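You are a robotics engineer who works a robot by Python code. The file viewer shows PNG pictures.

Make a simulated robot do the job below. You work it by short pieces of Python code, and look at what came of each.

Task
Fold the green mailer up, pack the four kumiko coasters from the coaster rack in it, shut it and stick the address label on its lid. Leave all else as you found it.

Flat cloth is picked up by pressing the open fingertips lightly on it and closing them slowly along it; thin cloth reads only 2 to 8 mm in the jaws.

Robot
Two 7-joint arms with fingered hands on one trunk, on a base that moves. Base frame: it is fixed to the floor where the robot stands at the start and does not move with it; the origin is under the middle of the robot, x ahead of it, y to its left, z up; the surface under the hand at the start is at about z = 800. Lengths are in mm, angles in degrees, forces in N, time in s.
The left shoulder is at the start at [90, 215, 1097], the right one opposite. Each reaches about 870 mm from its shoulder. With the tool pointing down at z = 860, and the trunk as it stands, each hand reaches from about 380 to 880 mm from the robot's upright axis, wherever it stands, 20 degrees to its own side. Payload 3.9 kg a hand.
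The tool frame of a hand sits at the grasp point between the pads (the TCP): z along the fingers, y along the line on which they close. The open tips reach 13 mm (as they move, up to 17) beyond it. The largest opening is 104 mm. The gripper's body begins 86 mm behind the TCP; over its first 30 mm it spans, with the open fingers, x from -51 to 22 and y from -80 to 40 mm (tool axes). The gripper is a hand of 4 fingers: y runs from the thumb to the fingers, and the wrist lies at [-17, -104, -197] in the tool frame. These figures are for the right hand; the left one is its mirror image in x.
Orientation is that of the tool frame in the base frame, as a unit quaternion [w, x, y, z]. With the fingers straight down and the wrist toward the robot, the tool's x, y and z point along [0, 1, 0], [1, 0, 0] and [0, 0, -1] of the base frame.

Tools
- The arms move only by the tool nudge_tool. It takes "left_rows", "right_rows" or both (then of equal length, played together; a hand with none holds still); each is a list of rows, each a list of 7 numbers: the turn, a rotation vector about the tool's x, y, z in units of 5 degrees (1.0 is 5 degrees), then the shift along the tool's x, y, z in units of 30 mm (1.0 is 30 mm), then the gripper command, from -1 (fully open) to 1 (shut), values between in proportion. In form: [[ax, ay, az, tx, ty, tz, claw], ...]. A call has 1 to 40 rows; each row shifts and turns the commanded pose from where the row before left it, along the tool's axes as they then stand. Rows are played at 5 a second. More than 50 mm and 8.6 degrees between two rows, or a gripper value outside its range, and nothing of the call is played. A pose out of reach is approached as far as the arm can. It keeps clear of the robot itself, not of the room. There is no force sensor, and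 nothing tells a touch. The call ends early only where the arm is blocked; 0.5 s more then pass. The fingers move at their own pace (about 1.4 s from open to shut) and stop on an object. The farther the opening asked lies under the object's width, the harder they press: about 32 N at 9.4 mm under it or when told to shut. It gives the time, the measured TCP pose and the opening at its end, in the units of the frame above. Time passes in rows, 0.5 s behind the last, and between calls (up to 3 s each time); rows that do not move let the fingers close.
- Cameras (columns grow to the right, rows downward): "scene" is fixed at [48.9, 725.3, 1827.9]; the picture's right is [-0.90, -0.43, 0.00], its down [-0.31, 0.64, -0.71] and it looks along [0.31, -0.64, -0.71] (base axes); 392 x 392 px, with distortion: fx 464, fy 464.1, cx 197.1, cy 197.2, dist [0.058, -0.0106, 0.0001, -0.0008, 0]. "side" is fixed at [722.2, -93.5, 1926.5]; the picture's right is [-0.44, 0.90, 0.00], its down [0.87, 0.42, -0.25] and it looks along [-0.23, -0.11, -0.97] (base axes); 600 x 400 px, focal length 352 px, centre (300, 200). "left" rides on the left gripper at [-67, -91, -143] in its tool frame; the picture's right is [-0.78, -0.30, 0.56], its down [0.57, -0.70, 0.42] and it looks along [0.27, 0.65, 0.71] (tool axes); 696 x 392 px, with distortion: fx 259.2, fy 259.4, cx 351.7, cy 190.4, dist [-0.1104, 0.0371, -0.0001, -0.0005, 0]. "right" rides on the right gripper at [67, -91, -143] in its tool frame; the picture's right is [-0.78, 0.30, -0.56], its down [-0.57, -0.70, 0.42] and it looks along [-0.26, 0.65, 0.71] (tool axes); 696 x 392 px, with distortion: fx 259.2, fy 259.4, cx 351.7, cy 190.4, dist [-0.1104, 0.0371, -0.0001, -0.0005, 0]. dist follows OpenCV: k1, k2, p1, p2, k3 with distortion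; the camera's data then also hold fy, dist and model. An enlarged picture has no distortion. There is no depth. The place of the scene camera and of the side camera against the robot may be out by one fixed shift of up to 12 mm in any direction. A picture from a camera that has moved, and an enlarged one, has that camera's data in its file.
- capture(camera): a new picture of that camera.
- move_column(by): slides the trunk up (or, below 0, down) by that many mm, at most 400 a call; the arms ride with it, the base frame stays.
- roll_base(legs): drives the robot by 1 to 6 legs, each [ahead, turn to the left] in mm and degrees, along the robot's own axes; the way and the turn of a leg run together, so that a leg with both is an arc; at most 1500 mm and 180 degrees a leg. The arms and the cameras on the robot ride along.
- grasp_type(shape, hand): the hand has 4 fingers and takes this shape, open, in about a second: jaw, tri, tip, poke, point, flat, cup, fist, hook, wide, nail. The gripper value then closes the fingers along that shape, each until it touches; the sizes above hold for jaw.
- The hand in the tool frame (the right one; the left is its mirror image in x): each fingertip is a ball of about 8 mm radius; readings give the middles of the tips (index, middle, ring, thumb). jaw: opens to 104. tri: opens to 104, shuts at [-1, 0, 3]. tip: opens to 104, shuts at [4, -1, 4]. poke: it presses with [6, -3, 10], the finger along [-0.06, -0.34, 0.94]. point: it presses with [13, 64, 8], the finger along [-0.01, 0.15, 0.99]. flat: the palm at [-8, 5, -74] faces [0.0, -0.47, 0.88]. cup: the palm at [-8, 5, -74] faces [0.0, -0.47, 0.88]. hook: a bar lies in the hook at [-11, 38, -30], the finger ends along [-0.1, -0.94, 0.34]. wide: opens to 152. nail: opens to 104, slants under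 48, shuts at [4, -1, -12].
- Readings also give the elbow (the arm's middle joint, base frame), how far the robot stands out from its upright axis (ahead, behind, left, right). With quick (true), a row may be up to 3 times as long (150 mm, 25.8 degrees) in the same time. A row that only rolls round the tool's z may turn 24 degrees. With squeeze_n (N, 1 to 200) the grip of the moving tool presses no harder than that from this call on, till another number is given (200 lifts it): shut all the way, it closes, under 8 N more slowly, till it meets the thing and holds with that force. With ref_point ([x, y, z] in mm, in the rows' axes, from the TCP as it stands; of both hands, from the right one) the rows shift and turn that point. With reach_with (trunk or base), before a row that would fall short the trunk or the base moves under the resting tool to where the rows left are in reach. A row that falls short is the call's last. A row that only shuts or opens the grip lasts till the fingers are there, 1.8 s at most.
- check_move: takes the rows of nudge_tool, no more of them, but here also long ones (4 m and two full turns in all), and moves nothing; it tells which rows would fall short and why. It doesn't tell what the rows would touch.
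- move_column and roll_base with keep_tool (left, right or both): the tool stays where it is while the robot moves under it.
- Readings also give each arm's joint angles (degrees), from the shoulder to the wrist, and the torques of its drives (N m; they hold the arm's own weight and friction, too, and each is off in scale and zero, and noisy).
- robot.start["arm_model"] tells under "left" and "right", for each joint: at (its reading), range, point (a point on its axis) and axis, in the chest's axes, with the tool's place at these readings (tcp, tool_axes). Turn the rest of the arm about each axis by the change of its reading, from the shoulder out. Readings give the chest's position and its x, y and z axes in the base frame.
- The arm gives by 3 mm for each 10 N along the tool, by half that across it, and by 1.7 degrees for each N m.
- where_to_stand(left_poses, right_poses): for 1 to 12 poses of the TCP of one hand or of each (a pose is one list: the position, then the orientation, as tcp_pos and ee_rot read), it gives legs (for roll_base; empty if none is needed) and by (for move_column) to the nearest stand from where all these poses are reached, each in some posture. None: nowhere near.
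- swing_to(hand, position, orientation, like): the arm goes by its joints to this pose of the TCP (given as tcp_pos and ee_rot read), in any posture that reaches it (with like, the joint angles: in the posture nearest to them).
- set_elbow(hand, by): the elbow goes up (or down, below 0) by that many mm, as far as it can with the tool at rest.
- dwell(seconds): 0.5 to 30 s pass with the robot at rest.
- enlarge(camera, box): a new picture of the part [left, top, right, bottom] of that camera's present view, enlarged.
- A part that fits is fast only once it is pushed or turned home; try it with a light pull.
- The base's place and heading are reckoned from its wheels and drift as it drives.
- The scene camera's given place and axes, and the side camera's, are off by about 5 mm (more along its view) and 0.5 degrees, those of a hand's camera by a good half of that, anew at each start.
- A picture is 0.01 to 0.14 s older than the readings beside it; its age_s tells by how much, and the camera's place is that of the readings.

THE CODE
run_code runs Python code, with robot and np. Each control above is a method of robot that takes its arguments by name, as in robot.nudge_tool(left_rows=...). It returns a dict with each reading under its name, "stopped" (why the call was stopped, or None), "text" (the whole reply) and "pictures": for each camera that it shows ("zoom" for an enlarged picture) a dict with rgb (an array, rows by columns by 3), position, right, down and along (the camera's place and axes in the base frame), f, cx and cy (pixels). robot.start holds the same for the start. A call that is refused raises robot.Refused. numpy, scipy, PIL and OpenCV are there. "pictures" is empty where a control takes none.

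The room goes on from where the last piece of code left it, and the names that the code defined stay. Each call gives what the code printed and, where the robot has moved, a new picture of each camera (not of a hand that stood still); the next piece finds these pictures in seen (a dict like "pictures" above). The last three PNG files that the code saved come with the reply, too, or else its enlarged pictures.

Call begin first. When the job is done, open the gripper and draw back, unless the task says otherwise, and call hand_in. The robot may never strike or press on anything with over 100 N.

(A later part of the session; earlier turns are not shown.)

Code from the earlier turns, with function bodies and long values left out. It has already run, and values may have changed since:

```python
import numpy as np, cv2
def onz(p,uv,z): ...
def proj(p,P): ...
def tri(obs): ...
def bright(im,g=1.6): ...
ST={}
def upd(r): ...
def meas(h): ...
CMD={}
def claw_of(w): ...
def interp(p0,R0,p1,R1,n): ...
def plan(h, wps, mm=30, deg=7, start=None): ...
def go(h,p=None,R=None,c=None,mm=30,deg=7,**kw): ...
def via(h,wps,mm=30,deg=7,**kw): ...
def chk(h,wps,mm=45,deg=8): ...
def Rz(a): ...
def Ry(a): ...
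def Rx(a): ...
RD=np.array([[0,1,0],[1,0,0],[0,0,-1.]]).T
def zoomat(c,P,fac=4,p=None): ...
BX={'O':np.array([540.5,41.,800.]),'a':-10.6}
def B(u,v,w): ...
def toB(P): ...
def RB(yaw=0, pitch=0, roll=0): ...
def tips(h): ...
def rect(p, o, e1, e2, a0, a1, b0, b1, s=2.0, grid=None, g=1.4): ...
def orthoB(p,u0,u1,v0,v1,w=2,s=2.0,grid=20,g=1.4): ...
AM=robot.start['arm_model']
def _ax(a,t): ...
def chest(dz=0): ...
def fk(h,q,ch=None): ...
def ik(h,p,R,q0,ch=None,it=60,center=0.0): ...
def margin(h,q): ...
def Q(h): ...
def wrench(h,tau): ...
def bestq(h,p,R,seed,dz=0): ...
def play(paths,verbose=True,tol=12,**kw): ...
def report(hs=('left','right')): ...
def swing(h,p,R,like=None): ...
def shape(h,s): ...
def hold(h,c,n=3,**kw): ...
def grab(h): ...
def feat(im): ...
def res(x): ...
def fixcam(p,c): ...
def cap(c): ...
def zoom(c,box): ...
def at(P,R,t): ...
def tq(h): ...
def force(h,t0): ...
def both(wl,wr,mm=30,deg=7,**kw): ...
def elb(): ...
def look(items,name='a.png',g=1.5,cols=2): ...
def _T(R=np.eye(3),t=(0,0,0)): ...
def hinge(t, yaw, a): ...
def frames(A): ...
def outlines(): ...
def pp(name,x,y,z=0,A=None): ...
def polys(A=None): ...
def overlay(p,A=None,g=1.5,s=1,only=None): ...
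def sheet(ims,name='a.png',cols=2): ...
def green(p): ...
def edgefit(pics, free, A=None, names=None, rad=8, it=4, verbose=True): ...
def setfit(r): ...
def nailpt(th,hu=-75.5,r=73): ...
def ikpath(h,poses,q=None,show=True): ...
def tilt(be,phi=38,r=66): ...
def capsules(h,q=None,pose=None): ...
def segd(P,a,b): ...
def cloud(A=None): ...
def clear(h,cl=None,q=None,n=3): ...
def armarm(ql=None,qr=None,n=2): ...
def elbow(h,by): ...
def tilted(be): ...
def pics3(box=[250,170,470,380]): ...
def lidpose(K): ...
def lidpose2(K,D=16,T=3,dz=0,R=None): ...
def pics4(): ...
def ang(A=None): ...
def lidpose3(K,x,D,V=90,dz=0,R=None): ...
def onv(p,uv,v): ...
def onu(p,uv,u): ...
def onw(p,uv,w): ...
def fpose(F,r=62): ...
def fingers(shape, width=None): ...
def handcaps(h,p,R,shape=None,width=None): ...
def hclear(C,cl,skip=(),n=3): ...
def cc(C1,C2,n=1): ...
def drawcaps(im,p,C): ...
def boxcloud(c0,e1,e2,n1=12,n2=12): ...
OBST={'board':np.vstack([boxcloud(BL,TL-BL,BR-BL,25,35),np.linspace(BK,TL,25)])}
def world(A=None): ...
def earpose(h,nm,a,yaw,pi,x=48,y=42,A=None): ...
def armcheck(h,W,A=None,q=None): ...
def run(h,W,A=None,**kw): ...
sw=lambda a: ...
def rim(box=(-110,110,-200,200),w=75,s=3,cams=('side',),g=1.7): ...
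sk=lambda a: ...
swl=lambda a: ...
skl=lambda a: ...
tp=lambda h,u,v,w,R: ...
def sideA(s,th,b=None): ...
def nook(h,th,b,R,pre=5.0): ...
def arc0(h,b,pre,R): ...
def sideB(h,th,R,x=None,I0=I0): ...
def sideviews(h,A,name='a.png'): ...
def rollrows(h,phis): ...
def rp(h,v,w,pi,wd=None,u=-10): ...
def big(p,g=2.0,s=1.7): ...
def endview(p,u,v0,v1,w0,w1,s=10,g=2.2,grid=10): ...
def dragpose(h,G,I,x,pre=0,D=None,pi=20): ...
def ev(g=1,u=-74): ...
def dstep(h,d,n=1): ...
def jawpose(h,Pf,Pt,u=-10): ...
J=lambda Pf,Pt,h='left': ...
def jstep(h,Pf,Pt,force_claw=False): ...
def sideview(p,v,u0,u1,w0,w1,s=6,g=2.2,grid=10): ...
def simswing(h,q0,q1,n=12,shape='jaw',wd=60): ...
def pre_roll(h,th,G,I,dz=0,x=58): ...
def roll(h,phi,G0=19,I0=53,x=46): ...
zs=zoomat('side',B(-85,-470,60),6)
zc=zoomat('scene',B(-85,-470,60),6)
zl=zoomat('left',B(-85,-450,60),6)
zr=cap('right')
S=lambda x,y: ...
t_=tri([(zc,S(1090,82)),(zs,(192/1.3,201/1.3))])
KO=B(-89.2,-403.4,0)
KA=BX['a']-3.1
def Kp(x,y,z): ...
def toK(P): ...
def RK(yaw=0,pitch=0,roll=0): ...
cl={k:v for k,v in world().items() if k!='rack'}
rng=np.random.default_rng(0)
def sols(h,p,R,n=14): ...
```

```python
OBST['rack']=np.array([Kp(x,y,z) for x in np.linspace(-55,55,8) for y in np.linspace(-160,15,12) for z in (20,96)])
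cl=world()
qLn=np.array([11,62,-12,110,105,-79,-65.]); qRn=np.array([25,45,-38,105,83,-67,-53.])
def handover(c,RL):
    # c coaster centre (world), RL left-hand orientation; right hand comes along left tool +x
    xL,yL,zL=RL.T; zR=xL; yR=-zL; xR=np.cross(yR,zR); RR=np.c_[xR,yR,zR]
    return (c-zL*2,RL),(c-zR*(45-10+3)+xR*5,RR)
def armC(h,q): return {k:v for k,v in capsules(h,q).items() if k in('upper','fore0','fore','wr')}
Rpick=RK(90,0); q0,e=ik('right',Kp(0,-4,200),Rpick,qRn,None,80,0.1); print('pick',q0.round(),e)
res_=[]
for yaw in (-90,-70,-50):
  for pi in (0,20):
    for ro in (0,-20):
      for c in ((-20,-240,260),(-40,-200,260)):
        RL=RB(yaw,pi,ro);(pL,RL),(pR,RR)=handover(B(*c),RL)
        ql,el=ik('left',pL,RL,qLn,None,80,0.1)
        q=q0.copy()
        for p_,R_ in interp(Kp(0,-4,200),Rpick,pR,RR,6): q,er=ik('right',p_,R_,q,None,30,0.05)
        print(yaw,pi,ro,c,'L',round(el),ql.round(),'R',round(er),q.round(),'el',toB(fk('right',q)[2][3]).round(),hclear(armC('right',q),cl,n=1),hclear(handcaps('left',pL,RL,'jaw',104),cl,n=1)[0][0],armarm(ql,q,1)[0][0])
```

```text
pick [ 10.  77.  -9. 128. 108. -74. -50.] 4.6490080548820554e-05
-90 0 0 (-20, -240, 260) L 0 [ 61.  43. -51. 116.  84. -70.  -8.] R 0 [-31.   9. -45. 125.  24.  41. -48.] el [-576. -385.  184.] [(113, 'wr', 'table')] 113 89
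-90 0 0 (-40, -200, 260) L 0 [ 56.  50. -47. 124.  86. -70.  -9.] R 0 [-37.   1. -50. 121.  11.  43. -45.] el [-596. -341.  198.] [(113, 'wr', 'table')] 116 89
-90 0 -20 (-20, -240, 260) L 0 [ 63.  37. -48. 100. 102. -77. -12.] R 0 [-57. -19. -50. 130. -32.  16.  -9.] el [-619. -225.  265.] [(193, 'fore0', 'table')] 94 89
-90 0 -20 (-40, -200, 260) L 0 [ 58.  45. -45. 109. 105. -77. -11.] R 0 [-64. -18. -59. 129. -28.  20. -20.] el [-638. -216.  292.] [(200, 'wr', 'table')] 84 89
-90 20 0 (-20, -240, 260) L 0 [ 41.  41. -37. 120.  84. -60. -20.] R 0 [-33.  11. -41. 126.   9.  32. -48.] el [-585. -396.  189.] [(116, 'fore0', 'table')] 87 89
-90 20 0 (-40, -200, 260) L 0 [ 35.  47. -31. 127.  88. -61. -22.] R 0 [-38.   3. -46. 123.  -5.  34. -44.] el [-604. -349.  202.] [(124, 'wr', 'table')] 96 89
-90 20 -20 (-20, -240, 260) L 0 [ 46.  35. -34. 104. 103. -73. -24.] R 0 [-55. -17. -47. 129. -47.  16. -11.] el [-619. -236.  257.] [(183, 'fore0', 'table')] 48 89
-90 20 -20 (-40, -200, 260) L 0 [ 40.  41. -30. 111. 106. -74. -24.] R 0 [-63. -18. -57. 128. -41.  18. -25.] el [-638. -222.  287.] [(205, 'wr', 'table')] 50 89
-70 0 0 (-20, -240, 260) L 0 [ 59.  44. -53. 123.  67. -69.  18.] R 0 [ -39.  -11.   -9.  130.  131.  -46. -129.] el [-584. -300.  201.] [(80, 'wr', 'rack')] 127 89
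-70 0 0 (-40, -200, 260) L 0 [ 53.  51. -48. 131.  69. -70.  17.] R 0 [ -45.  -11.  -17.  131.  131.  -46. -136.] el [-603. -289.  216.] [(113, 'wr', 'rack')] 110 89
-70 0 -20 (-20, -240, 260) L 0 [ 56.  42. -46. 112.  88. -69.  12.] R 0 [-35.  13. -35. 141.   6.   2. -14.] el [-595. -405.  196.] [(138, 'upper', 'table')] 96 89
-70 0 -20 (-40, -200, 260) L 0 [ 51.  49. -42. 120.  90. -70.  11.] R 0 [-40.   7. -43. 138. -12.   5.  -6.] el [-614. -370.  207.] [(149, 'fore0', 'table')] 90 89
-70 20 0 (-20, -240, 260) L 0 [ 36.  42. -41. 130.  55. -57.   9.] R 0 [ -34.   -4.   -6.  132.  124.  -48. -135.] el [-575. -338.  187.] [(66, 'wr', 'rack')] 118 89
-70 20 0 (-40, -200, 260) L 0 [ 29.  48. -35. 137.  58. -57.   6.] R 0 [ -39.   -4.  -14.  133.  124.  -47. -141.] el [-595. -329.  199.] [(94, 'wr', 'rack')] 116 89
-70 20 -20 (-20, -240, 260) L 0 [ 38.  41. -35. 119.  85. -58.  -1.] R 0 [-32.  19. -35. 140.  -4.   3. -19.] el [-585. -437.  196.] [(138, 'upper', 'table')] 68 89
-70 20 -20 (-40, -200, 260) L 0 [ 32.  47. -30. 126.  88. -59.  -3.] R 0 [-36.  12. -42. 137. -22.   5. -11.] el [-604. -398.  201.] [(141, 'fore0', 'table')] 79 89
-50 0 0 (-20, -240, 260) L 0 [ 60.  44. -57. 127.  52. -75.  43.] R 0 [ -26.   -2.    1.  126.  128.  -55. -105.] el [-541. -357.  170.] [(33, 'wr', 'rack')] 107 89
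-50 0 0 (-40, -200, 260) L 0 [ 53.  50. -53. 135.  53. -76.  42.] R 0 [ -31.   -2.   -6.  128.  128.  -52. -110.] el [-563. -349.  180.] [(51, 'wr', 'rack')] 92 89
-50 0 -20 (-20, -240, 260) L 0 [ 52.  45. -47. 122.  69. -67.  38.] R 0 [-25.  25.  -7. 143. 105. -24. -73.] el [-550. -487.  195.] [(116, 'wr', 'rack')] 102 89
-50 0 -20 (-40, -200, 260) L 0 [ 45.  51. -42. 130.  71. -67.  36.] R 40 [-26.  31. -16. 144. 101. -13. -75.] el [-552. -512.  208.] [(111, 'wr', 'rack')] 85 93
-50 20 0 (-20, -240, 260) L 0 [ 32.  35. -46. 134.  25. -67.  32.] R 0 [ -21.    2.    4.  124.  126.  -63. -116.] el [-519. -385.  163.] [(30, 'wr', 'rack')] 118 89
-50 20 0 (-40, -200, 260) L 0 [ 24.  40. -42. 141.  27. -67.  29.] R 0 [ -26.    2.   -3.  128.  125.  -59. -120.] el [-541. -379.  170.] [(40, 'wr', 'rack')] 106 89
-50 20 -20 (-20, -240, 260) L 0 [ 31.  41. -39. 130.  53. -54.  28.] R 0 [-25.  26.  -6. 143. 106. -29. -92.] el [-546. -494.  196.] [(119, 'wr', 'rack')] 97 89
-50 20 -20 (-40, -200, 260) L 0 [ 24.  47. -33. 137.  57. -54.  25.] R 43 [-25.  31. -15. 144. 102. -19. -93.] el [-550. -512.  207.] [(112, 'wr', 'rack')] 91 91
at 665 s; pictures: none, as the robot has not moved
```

```python
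for yaw in (0,-20):
  for ro in (-25,-40):
    for c in ((0,-250,220),(15,-260,200),(-10,-220,200)):
        RL=RB(yaw,0,ro);(pL,RL),(pR,RR)=handover(B(*c),RL)
        ql=qLn.copy()
        ql,el=ik('left',*rp('left',0,200,0,u=0)[:2],ql,None,60,0.1)
        for p_,R_ in interp(B(0,0,200),RB(-90),pL,RL,6): ql,el=ik('left',p_,R_,ql,None,30,0.05)
        q=q0.copy()
        for p_,R_ in interp(Kp(0,-4,200),Rpick,pR,RR,6): q,er=ik('right',p_,R_,q,None,30,0.05)
        CLh=handcaps('left',pL,RL,'jaw',104);CRh=handcaps('right',pR,RR,'jaw',8)
        print(yaw,ro,c,'L',round(el),ql.round(),toB(fk('left',ql)[2][3]).round(),'R',round(er),q.round(),'el',toB(fk('right',q)[2][3]).round(),hclear(armC('right',q),cl,n=1)[0][0],hclear(CRh,cl,n=1)[0][0],hclear(CLh,cl,n=1)[0][0],cc(CLh,CRh),armarm(ql,q,1)[0][0])
P0=B(-40,230,330);R0=RB(-85,15)
qa,e=ik('left',P0,R0,Q('left'),None,60,0.05);qb,e2=ik('left',P0,R0,qLn,None,60,0.1)
print(qa.round(),e,qb.round(),e2)
for x in simswing('left',qa,qb,wd=0): print(x)
```

```text
0 -25 (0, -250, 220) L 0 [ 37.  30. -54. 125.  17. -85.  88.] [-203.  152.  250.] R 0 [ 15.  27.   2.  94. 128. -85. -73.] el [-339. -512.  202.] 84 89 38 [(25, 'I0', 'R2')] 89
0 -25 (15, -260, 200) L 0 [ 36.  27. -54. 120.  15. -82.  86.] [-208.  139.  240.] R 0 [ 18.  26.   1.  86. 128. -88. -76.] el [-325. -510.  206.] 73 69 32 [(25, 'I0', 'R2')] 89
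0 -25 (-10, -220, 200) L 0 [ 30.  32. -52. 129.  14. -83.  85.] [-235.  175.  233.] R 0 [ 13.  25.  -2.  95. 126. -82. -75.] el [-349. -502.  193.] 72 69 26 [(25, 'I0', 'R2')] 89
0 -40 (0, -250, 220) L 0 [ 24.  28. -47. 127.  14. -70.  86.] [-261.  163.  211.] R 0 [ 18.  37.  -4. 102. 123. -79. -65.] el [-331. -551.  231.] 119 117 35 [(25, 'I0', 'R2')] 89
0 -40 (15, -260, 200) L 0 [ 23.  25. -47. 122.  12. -67.  84.] [-263.  150.  204.] R 0 [ 20.  36.  -5.  96. 123. -81. -69.] el [-321. -547.  232.] 109 111 27 [(25, 'I0', 'R2')] 89
0 -40 (-10, -220, 200) L 0 [ 17.  31. -44. 130.  13. -67.  83.] [-295.  184.  202.] R 0 [ 16.  35.  -8. 105. 120. -75. -66.] el [-338. -543.  221.] 110 94 26 [(25, 'I0', 'R2')] 89
-20 -25 (0, -250, 220) L 0 [ 40.  37. -51. 124.  36. -71.  70.] [-194.  184.  279.] R 0 [ -2.  25.   4. 114. 120. -64. -71.] el [-426. -503.  180.] 85 89 53 [(25, 'I0', 'R2')] 89
-20 -25 (15, -260, 200) L 0 [ 40.  34. -52. 119.  34. -68.  68.] [-194.  171.  269.] R 0 [  1.  24.   4. 108. 120. -67. -75.] el [-413. -500.  179.] 65 69 48 [(25, 'I0', 'R2')] 89
-20 -25 (-10, -220, 200) L 0 [ 33.  41. -49. 128.  35. -69.  67.] [-222.  208.  266.] R 0 [ -4.  23.  -1. 115. 118. -61. -74.] el [-436. -495.  176.] 65 70 26 [(25, 'I0', 'R2')] 89
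-20 -40 (0, -250, 220) L 0 [ 32.  39. -45. 124.  42. -58.  68.] [-227.  202.  257.] R 0 [  2.  39.  -2. 122. 111. -56. -57.] el [-410. -563.  218.] 151 127 44 [(25, 'I0', 'R2')] 89
-20 -40 (15, -260, 200) L 0 [ 32.  36. -46. 119.  41. -56.  66.] [-225.  188.  249.] R 0 [  4.  37.  -2. 116. 112. -58. -61.] el [-401. -556.  214.] 131 121 35 [(25, 'I0', 'R2')] 89
-20 -40 (-10, -220, 200) L 0 [ 25.  42. -43. 127.  43. -55.  64.] [-256.  225.  251.] R 0 [  1.  38.  -8. 124. 108. -51. -58.] el [-416. -558.  214.] 131 104 21 [(25, 'I0', 'R2')] 89
[-23. 103.  10.  84. -23.  85.  80.] 0.0008797555830026523 [ -3.  78.  27.  98. 132. -97. -64.] 9.380116810388865e-07
((151, 'R1', 'T'), [-40.0, 230.0, 330.0], 329)
((144, 'I2', 'T'), [41.0, 219.0, 389.0], 330)
((203, 'I2', 'T'), [106.0, 244.0, 456.0], 330)
((285, 'I2', 'T'), [148.0, 298.0, 508.0], 330)
((296, 'cam', 'T'), [170.0, 364.0, 527.0], 330)
((304, 'cam', 'T'), [174.0, 421.0, 508.0], 330)
((304, 'cam', 'T'), [165.0, 449.0, 461.0], 330)
((298, 'cam', 'T'), [146.0, 441.0, 403.0], 330)
((257, 'I2', 'DL'), [116.0, 400.0, 353.0], 330)
((187, 'I2', 'DL'), [74.0, 340.0, 323.0], 330)
((154, 'I2', 'DL'), [21.0, 278.0, 317.0], 330)
((151, 'R1', 'T'), [-40.0, 230.0, 330.0], 330)
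at 665 s; pictures: none, as the robot has not moved
```

```python
P0=B(-40,250,330);R0=RB(-85,15)
run('left',[(P0,R0)],mm=35)
qb,e2=ik('left',P0,R0,qLn,None,60,0.1); print(min(x[0] for x in simswing('left',Q('left'),qb,wd=0)))
swing('left',P0,R0,qb)
hold('left',-1,2,verbose=False)
run('left',[(B(-50,120,230),RB(-70,10))],mm=35); elb()
hold('right',claw_of(26),2,verbose=False)
run('right',[(Kp(30,40,200),RK(70,5)),(Kp(0,-1,135),RK(90,0))],mm=30); elb()
print(toK(tips('right')).round(1).tolist())
ps=look([('right',(-89,-407,90),2),('left',(-89,-407,90),5),('scene',(-89,-420,100),6),('side',(-89,-420,100),6)],'a.png',g=1.6)
```

```text
arm left margin 27 [(341, 'wr', 'T')]
  left B [-41.6 252.  333.1] err [-1.6  2.   3.1] rot [-0.1 -0.1 -0.1] w 0.2 q [-34, 107, 16, 80, -18, 87, 75]
(165, 'I2', 'T')
  left B [-38.7 249.3 330. ] err [ 1.3 -0.7  0. ] rot [ 0.1  0.2 -0.1] w 0.2 q [-1, 76, 27, 95, 130, -101, -65]
arm left margin 17 [(212, 'wr', 'T')]
  left B [-51.1 119.8 230.4] err [-1.1 -0.2  0.4] rot [ 0.1 -0.  -0.2] w 97.2 q [-17, 72, 22, 127, 110, -68, -44]
  elbows [-420.  346.  360.] [-323. -590.  279.]
arm right margin 11 [(192, 'wr', 'rack'), (238, 'fore0', 'rack')]
  right B [ -88.6 -403.5  136.7] err [0.7 0.9 1.7] rot [ 0.1  0.1 -0. ] w 27.0 q [5, 62, -11, 125, 94, -78, -52]
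  elbows [-420.  346.  360.] [-406. -636.  304.]
[[-8.7, 20.4, 133.1], [11.6, 20.9, 132.8], [32.8, 20.5, 136.4], [0.2, -21.1, 134.2]]
at 684 s; pictures: scene, right, left, side, a.png
```

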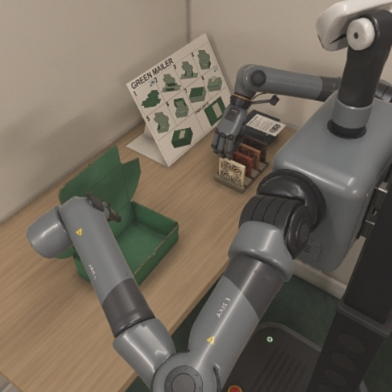

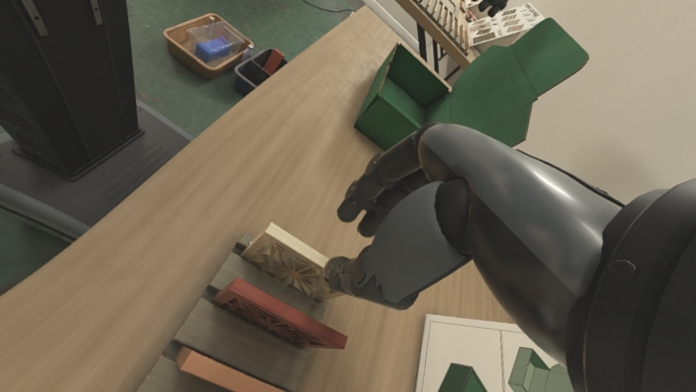

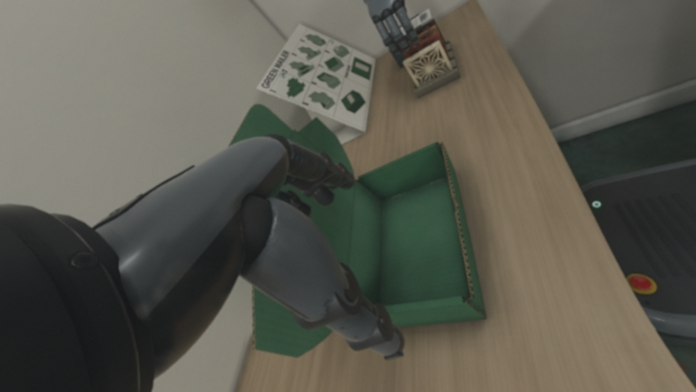

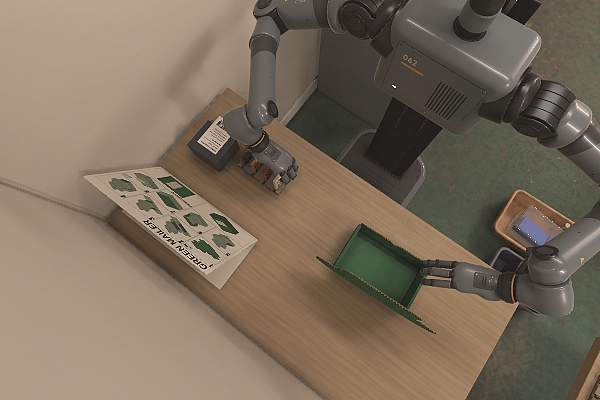

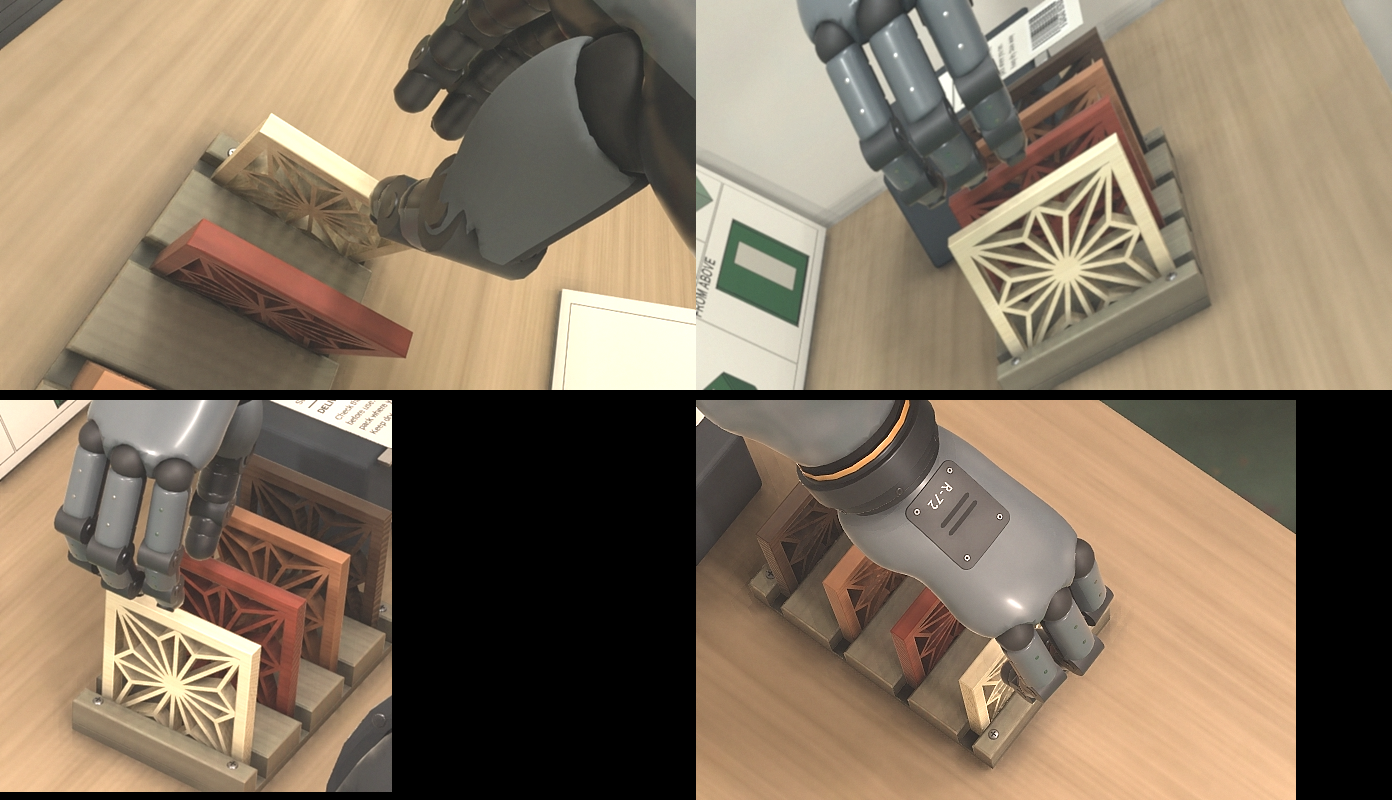

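```python
zr,zl,zc,zs=ps
for uv in ((271,113),(262,128),(204,219),(192,238),(412,333),(406,357)): print(uv,toK(onz(zr,uv,895.5)).round(1))
print(toK(tri([(zr,(271,113)),(zl,(1117-696,139)),(zc,(250,654-400))])[0]).round(1))
OLD=lambda u,v,w: np.array([540.2,33,800])+Rz(-10.54)@np.array([u,v,w],float)
OBST['wall']=np.array([OLD(u,-750,w) for u in np.arange(-700,400,25) for w in np.arange(0,700,25)])
print('wall K',toK(OLD(0,-750,0)).round(),'elbow',toK(ST['right_elbow']).round())
q=Q('right')
for i in range(4):
  for z,pi in ((86,0),(140,10)):
    q,e=ik('right',Kp(0,-4-45*i,z),RK(90,pi),q,None,50,0.05); print(i,z,q.round(),round(e),toK(fk('right',q)[2][3]).round(),hclear(armC('right',q),world(),n=2))
```

```text
(271, 113) [-45.7   0.7  95.5]
(262, 128) [-45.5  -6.5  95.5]
(204, 219) [-45.5 -44.   95.5]
(192, 238) [-45.5 -50.6  95.5]
(412, 333) [ 43.4 -44.8  95.5]
(406, 357) [ 43.7 -52.9  95.5]
[-44.8   1.   96.3]
wall K [  56. -402.    0.] elbow [-304. -249.  304.]
0 86 [  4.  62. -17. 121.  91. -73. -57.] 0 [-306. -248.  303.] [(94, 'upper', 'wall'), (100, 'fore0', 'wall')]
0 140 [  2.  65.  -7. 121. 106. -74. -61.] 0 [-316. -257.  316.] [(85, 'upper', 'wall'), (91, 'fore0', 'wall')]
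1 86 [  2.  68. -14. 118.  98. -72. -64.] 0 [-316. -262.  327.] [(80, 'upper', 'wall'), (86, 'fore0', 'wall')]
1 140 [ -1.  69.  -4. 116. 112. -76. -68.] 0 [-326. -266.  335.] [(76, 'upper', 'wall'), (82, 'fore0', 'wall')]
2 86 [ -0.  71. -11. 113. 103. -74. -71.] 0 [-324. -268.  341.] [(74, 'upper', 'wall'), (80, 'fore0', 'wall')]
2 140 [ -3.  71.  -0. 111. 116. -79. -75.] 0 [-332. -270.  346.] [(72, 'upper', 'wall'), (78, 'fore0', 'wall')]
3 86 [ -2.  72.  -8. 107. 106. -77. -78.] 0 [-328. -271.  349.] [(71, 'upper', 'wall'), (77, 'fore0', 'wall')]
3 140 [ -3.  72.   2. 104. 119. -84. -80.] 0 [-333. -273.  353.] [(68, 'fore0', 'wall'), (69, 'upper', 'wall')]
at 684 s; pictures: none, as the robot has not moved
```

```python
def pick(i):
    y=-3.2-45*i
    via('right',[(Kp(-5.7,y+1,112),RK(90,0),claw_of(24))],mm=25,verbose=False)
    e=toK(meas('right')[0])-toK(CMD['right'][0])
    go('right',Kp(-5.7-e[0],y-e[1],87),mm=8,verbose=False)
    hold('right',1.0,5,squeeze_n=12,verbose=False)
    g=toK(meas('right')[0]); print('grip',g.round(1),ST['right_gripper_width'],toK(tips('right')).round(1).tolist())
    t0=tq('right'); p=CMD['right'][0]
    go('right',p+[0,0,8],mm=4,verbose=False); print('F',force('right',t0).round(1))
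    go('right',p+[0,0,30],mm=6,verbose=False); print('F',force('right',t0).round(1))
    go('right',p+[0,0,105],mm=20,verbose=False); print(ST['right_gripper_width'])
pick(0)
ps=look([('right',(-89,-407,150),1),('left',(-89,-407,130),4),('scene',(-89,-420,130),5),('side',(-89,-420,100),6)],'a.png',g=1.6)
```

```text
grip [-6.2 -3.  86.8] 4.8 [[-12.6, 4.9, 83.0], [4.3, 4.8, 83.8], [24.3, 4.4, 87.1], [-5.8, -16.4, 83.6]]
F [-0.2  0.  -1.2]
F [ 0.1  0.4 -0.7]
4.9
at 695 s; pictures: scene, right, side, a.png
```

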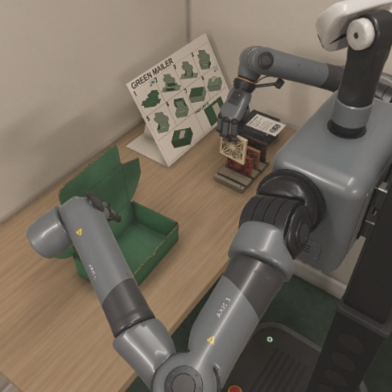

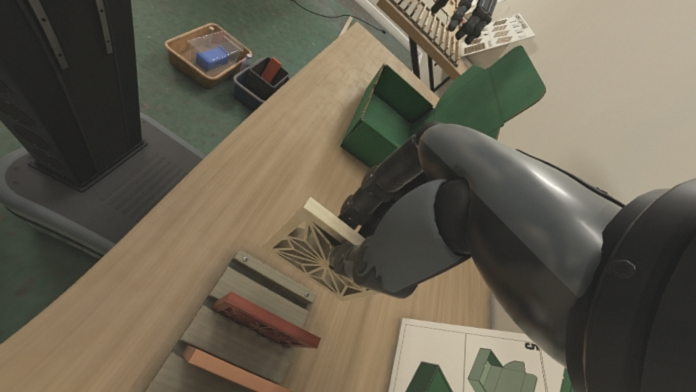

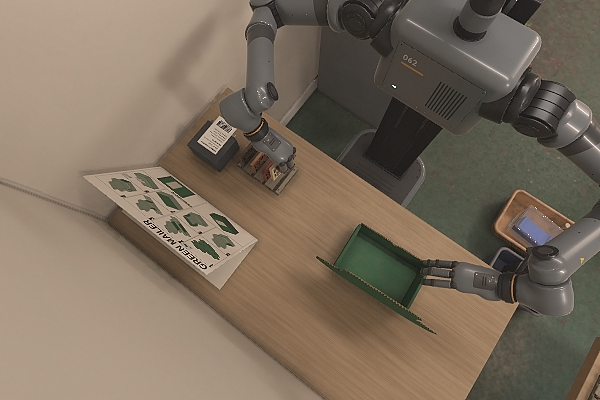

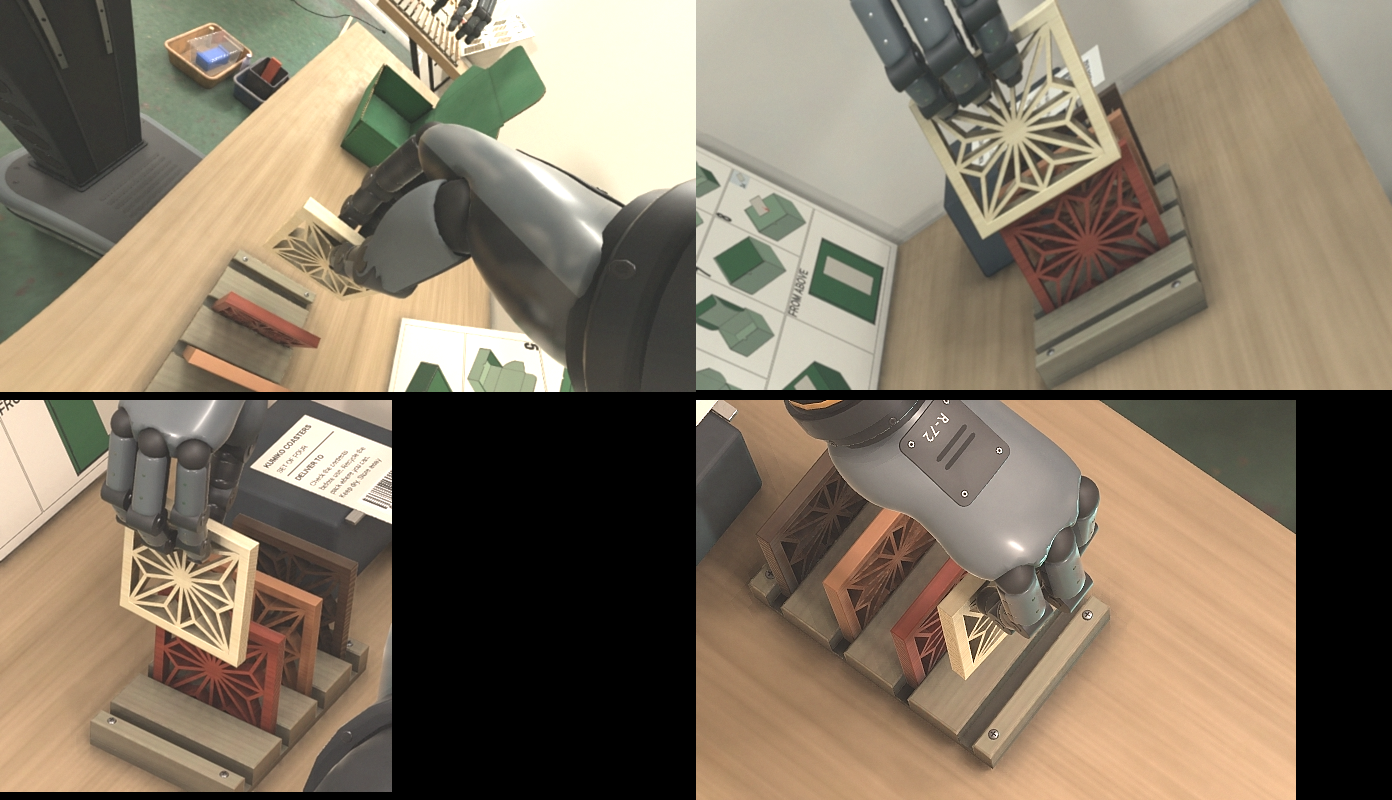

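```python
CT=np.array([-5.5,-2.8,36.3])   # coaster centre in right tool frame
RLH=RB(-20,0,-35); CH=B(-5,-255,220)
xL,yL,zL=RLH.T; RRH=np.c_[np.cross(-zL,xL),-zL,xL]; pRH=CH-RRH@CT
def coaster_now():
    p,R=meas('right'); Rc=np.c_[R[:,2],np.cross(-R[:,1],R[:,2]),-R[:,1]]; return p+R@CT,Rc
def cover(p,c,Rc,g=1.6):
    im=np.ascontiguousarray(bright(p['rgb'],g))
    for z,col in ((-3.65,(255,0,255)),(3.65,(0,255,255))):
        P=np.array([c+Rc@[a,b,z] for a,b in ((-45,-45),(45,-45),(45,45),(-45,45))]);uv=proj(p,P)
        cv2.polylines(im,[(uv*16).round().astype(np.int32)],True,col,1,cv2.LINE_AA,4)
    return im
run('right',[(Kp(20,30,225),RK(85,15)),(pRH,RRH)],mm=25,deg=5)
run('left',[(B(-50,-40,250),RB(-45,5,-15)),(CH-zL*70,RLH),(CH-zL*40,RLH)],mm=30); elb()
c,Rc=coaster_now()
ps=[zoomat('left',c,2),zoomat('right',c,2),zoomat('scene',c,6),zoomat('side',c,6)]
sheet([cover(p,c,Rc) for p in ps],'a.png',2); print(np.round(ST['left_fingertips'],1).tolist())
```

```text
arm right margin 19 [(91, 'upper', 'wall'), (131, 'upper', 'table')]
  right B [ -17.8 -277.5  242.8] err [ 2.   2.  -0.3] rot [ 0.2  0.3 -0.3] w 4.2 q [0, 33, 1, 121, 113, -59, -61]
arm left margin 2 [(131, 'wr', 'T'), (143, 'wr', 'T')]
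  left B [   2.3 -235.2  252.8] err [-0.5 -1.7  0. ] rot [-0.1 -0.1  0.1] w 97.2 q [39, 44, -46, 128, 46, -62, 72]
  elbows [-205.  216.  293.] [-422. -545.  206.]
[[-11.3, 58.1, 3.6], [11.5, 59.4, 3.6], [35.4, 58.1, 0.3], [-0.8, -59.8, 0.8]]
at 705 s; pictures: scene, right, left, side, a.png
```

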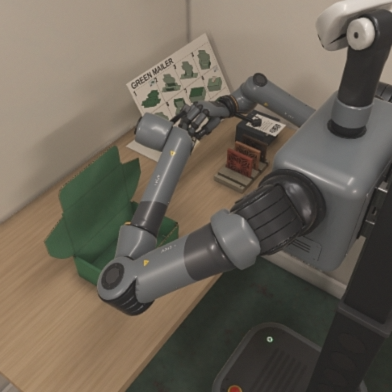

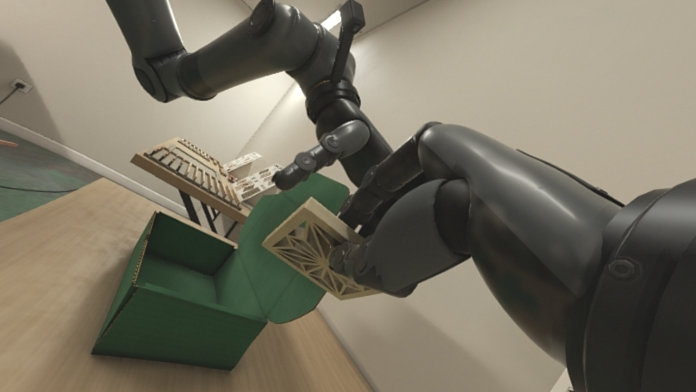

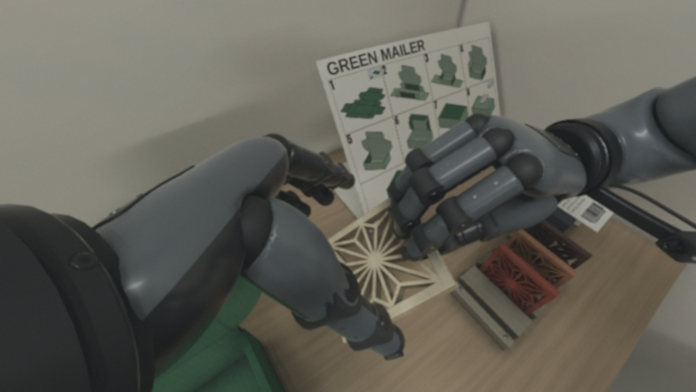

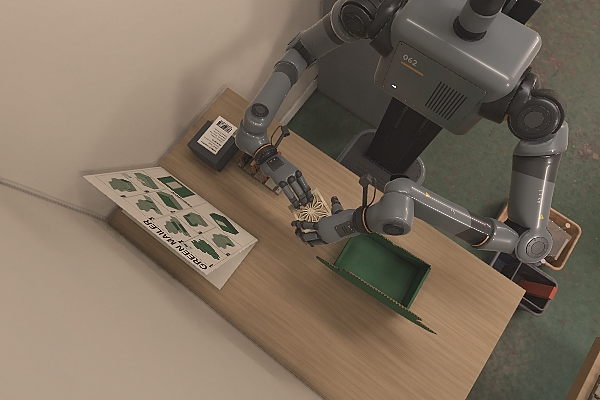

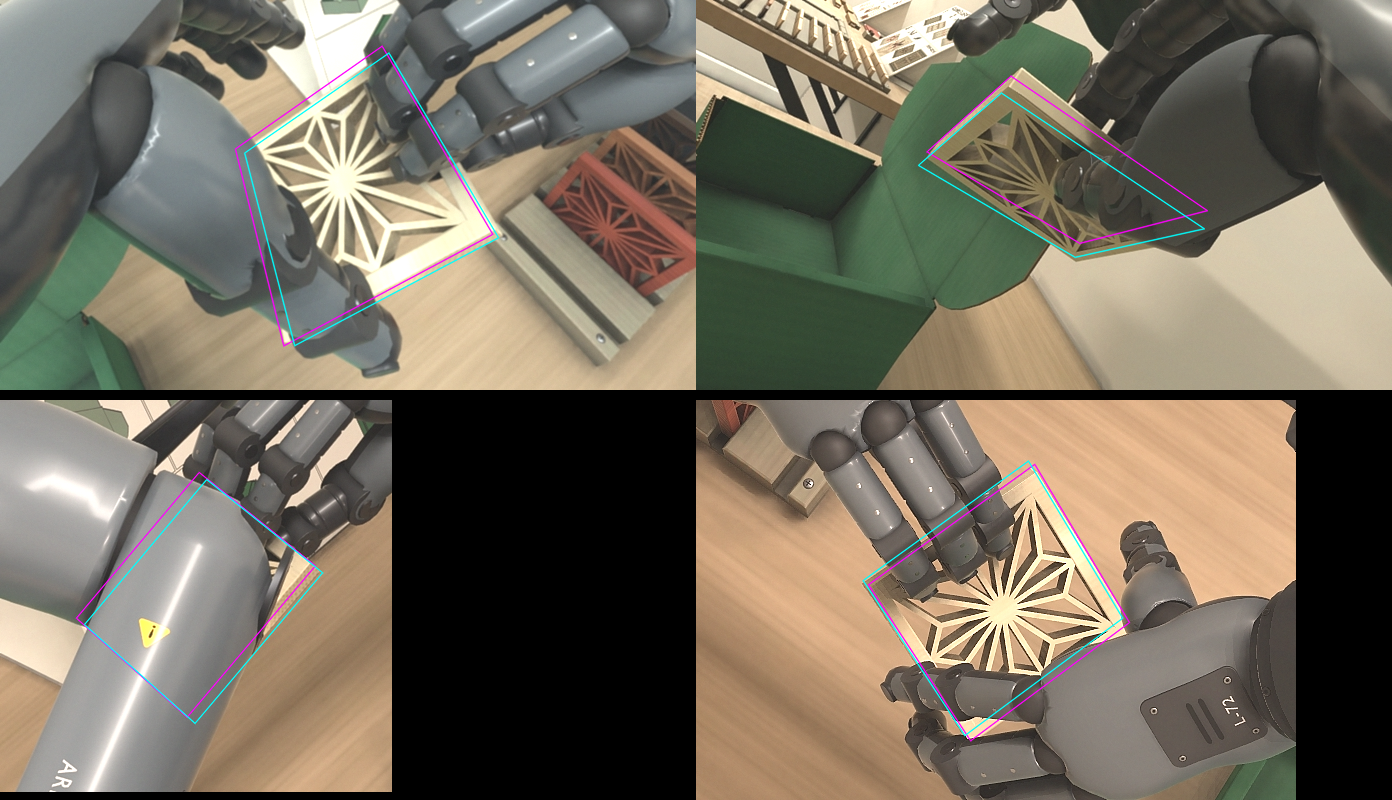

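```python
def left_in():
    c,Rc=coaster_now(); e=meas('left')[0]-CMD['left'][0]
    tgt=c-zL*2.5+yL*0.6+xL*3
    go('left',tgt-zL*14-e,RLH,mm=10,verbose=False)
    e=meas('left')[0]-CMD['left'][0]
    go('left',tgt-e,RLH,mm=5,verbose=False)
    print('tips in coaster frame',((tips('left')-c)@Rc).round(1).tolist())
left_in()
c,Rc=coaster_now()
ps=[zoomat('left',c,2),zoomat('right',c,3),zoomat('side',c,6)]
sheet([bright(p['rgb'],1.6) for p in ps],'a.png',2)
```

```text
tips in coaster frame [[-7.8, 59.1, -0.9], [15.0, 60.4, -1.0], [38.9, 59.1, -4.3], [2.8, -58.8, -2.7]]
at 711 s; pictures: scene, left, side, a.png
```

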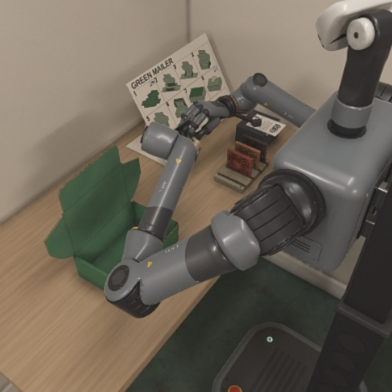

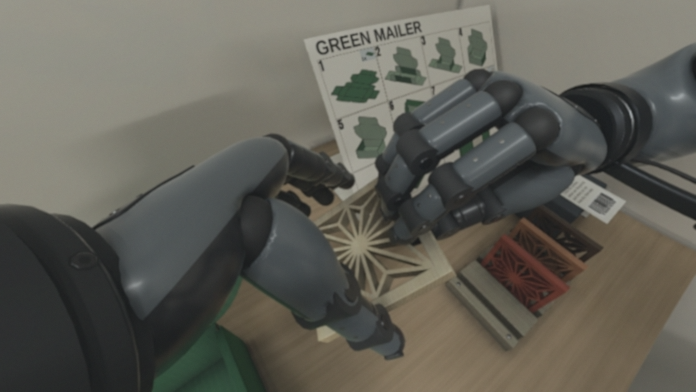

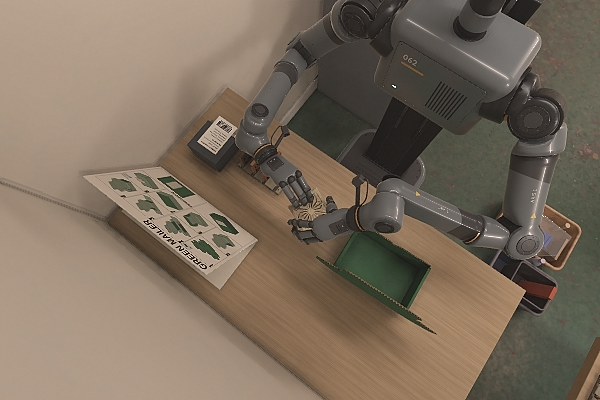

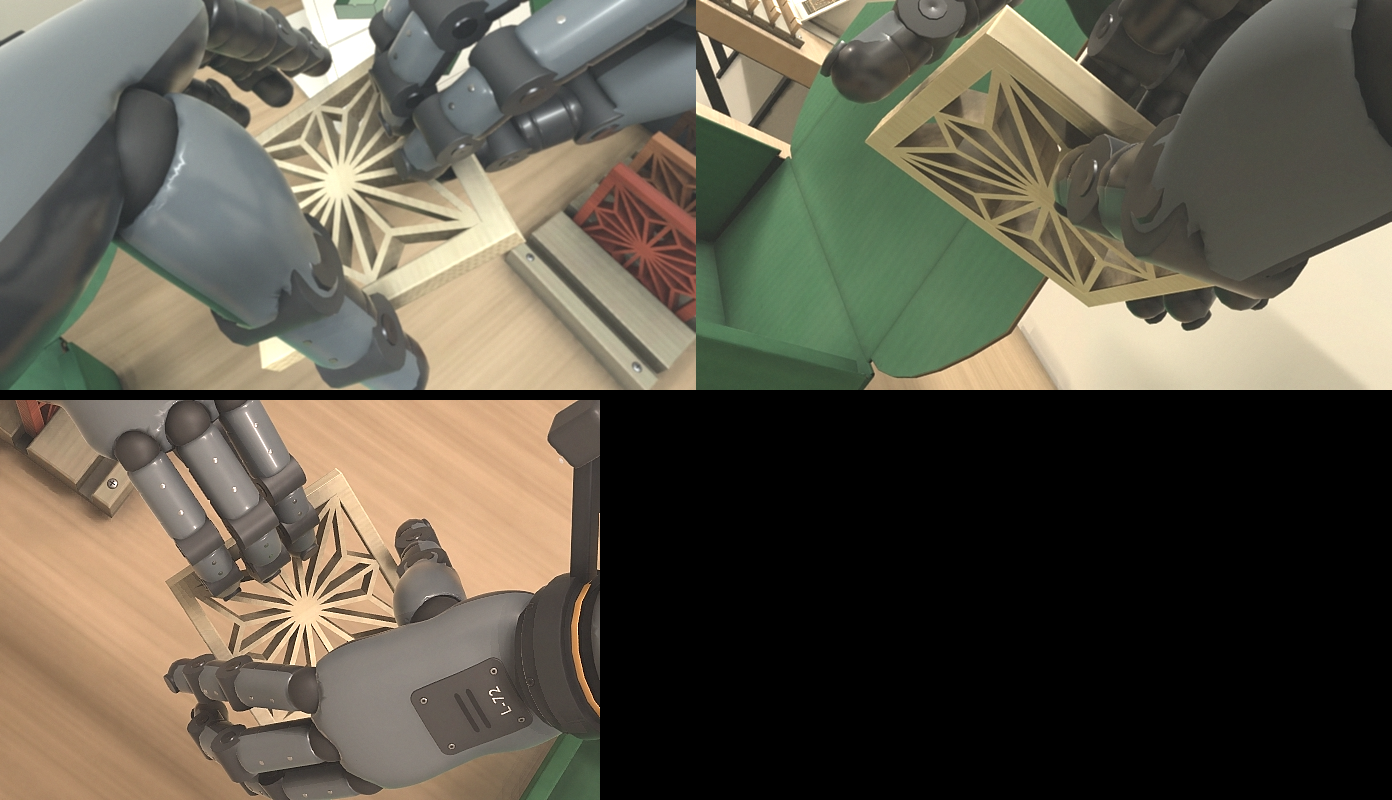

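```python
go('left',CMD['left'][0]+zL*2.8-xL*3-yL*0.4,mm=3,verbose=False)
c,Rc=coaster_now(); print(((tips('left')-c)@Rc).round(1).tolist())
hold('left',1.0,5,squeeze_n=10,verbose=False); print(ST['left_gripper_width'],((tips('left')-c)@Rc).round(1).tolist())
ims=[bright(zoomat('right',c,3)['rgb'],1.6)]
assert 84<ST['left_gripper_width']<93
hold('right',claw_of(30),4,verbose=False); print(ST['left_gripper_width'],((tips('left')-c)@Rc).round(1).tolist())
ims+=[bright(zoomat('right',c,3)['rgb'],1.6),bright(zoomat('left',c,2)['rgb'],1.6),bright(zoomat('side',c,6)['rgb'],1.6)]
sheet(ims,'a.png',2)
```

```text
[[-10.1, 60.1, 2.1], [12.7, 61.4, 2.1], [36.6, 60.1, -1.2], [0.5, -57.8, 0.6]]
87.3 [[-9.8, 53.0, 2.0], [12.7, 52.5, 2.3], [34.7, 53.8, -0.6], [1.3, -50.1, 2.8]]
87.1 [[-9.8, 53.2, 2.0], [12.7, 52.7, 2.3], [35.1, 55.4, -0.8], [1.4, -49.3, 2.8]]
at 718 s; pictures: scene, right, left, side, a.png
```

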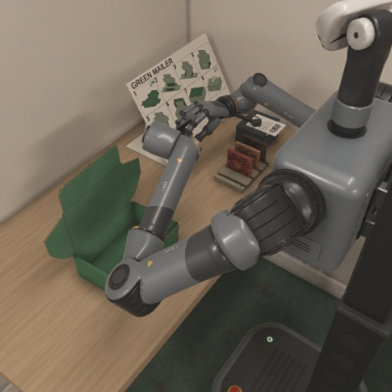

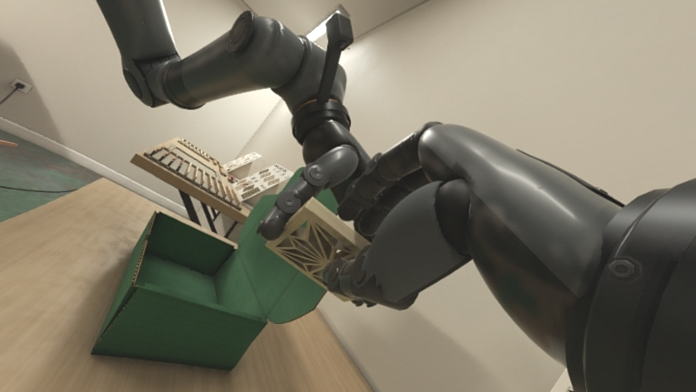

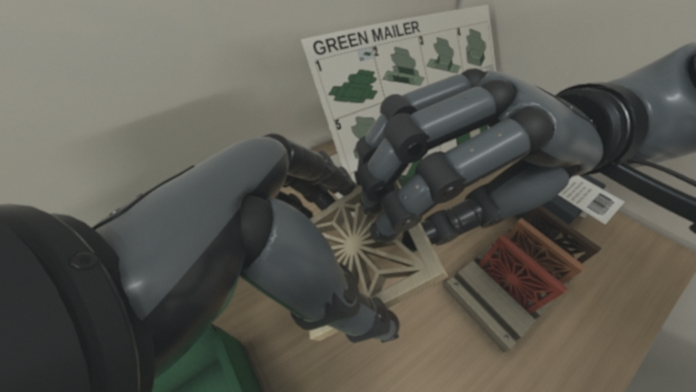

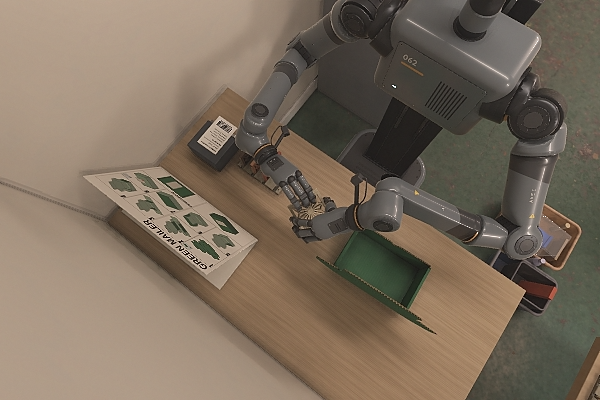

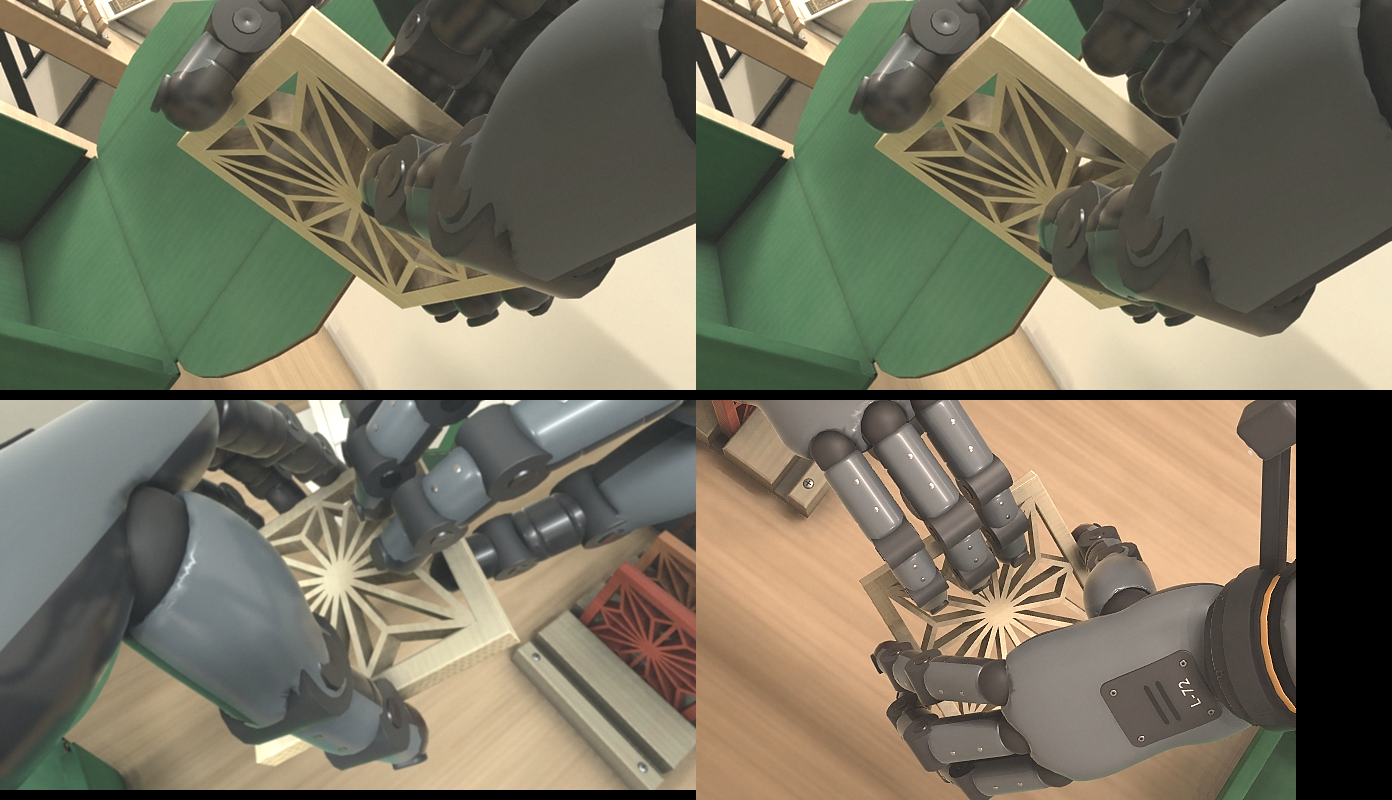

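```python
pL,RL=meas('left'); CTL=RL.T@(c-pL); CTL[1]=(np.array(ST['left_fingertips'])[:2,1].mean()+ST['left_fingertips'][3][1])/2; print(CTL.round(1))
go('right',CMD['right'][0]-RRH[:,2]*60,mm=12,verbose=False)
RPL=RB(-90,0); CP=np.array([6,0.])
def pathclear(h,W,shape='jaw',wd=100,cl=None):
    cl=cl or world();return sorted(hclear(handcaps(h,p,R,shape,wd),cl,n=1)[0] for p,R,_ in plan(h,W,25,8))[:2]
WL=[(B(-25,-130,200),RB(-55,0,-15)),(B(-5,-10,150),RPL),(at(B(*CP,110),RPL,CTL),RPL),(at(B(*CP,35),RPL,CTL),RPL)]
print(pathclear('left',WL))
run('left',WL,mm=22,deg=5); elb()
print(toB(tips('left')).round(1).tolist())
pL,RL=meas('left');c=pL+RL@CTL
ps=[zoomat('left',c,2),zoomat('right',c,3),zoomat('scene',c,6),zoomat('side',c,6)]
sheet([cover(p,c,RL) for p in ps],'a.png',2)
```

```text
[-1.4 -0.3  0.9]
[(21, 'I2', 'B'), (22, 'fl', 'T')]
arm left margin 15 [(20, 'wr', 'T'), (20, 'wr', 'T')]
  left B [ 7.8 -0.9 36.5] err [ 0.5 -0.7  0.6] rot [-0.1  0.  -0. ] w 85.8 q [29, 62, -47, 106, 94, -57, -54]
  elbows [-258.  287.  327.] [-436. -557.  212.]
[[-4.0, -51.5, 32.9], [19.1, -51.5, 32.8], [41.2, -53.0, 35.2], [7.8, 51.5, 33.0]]
at 724 s; pictures: scene, right, left, side, a.png
```

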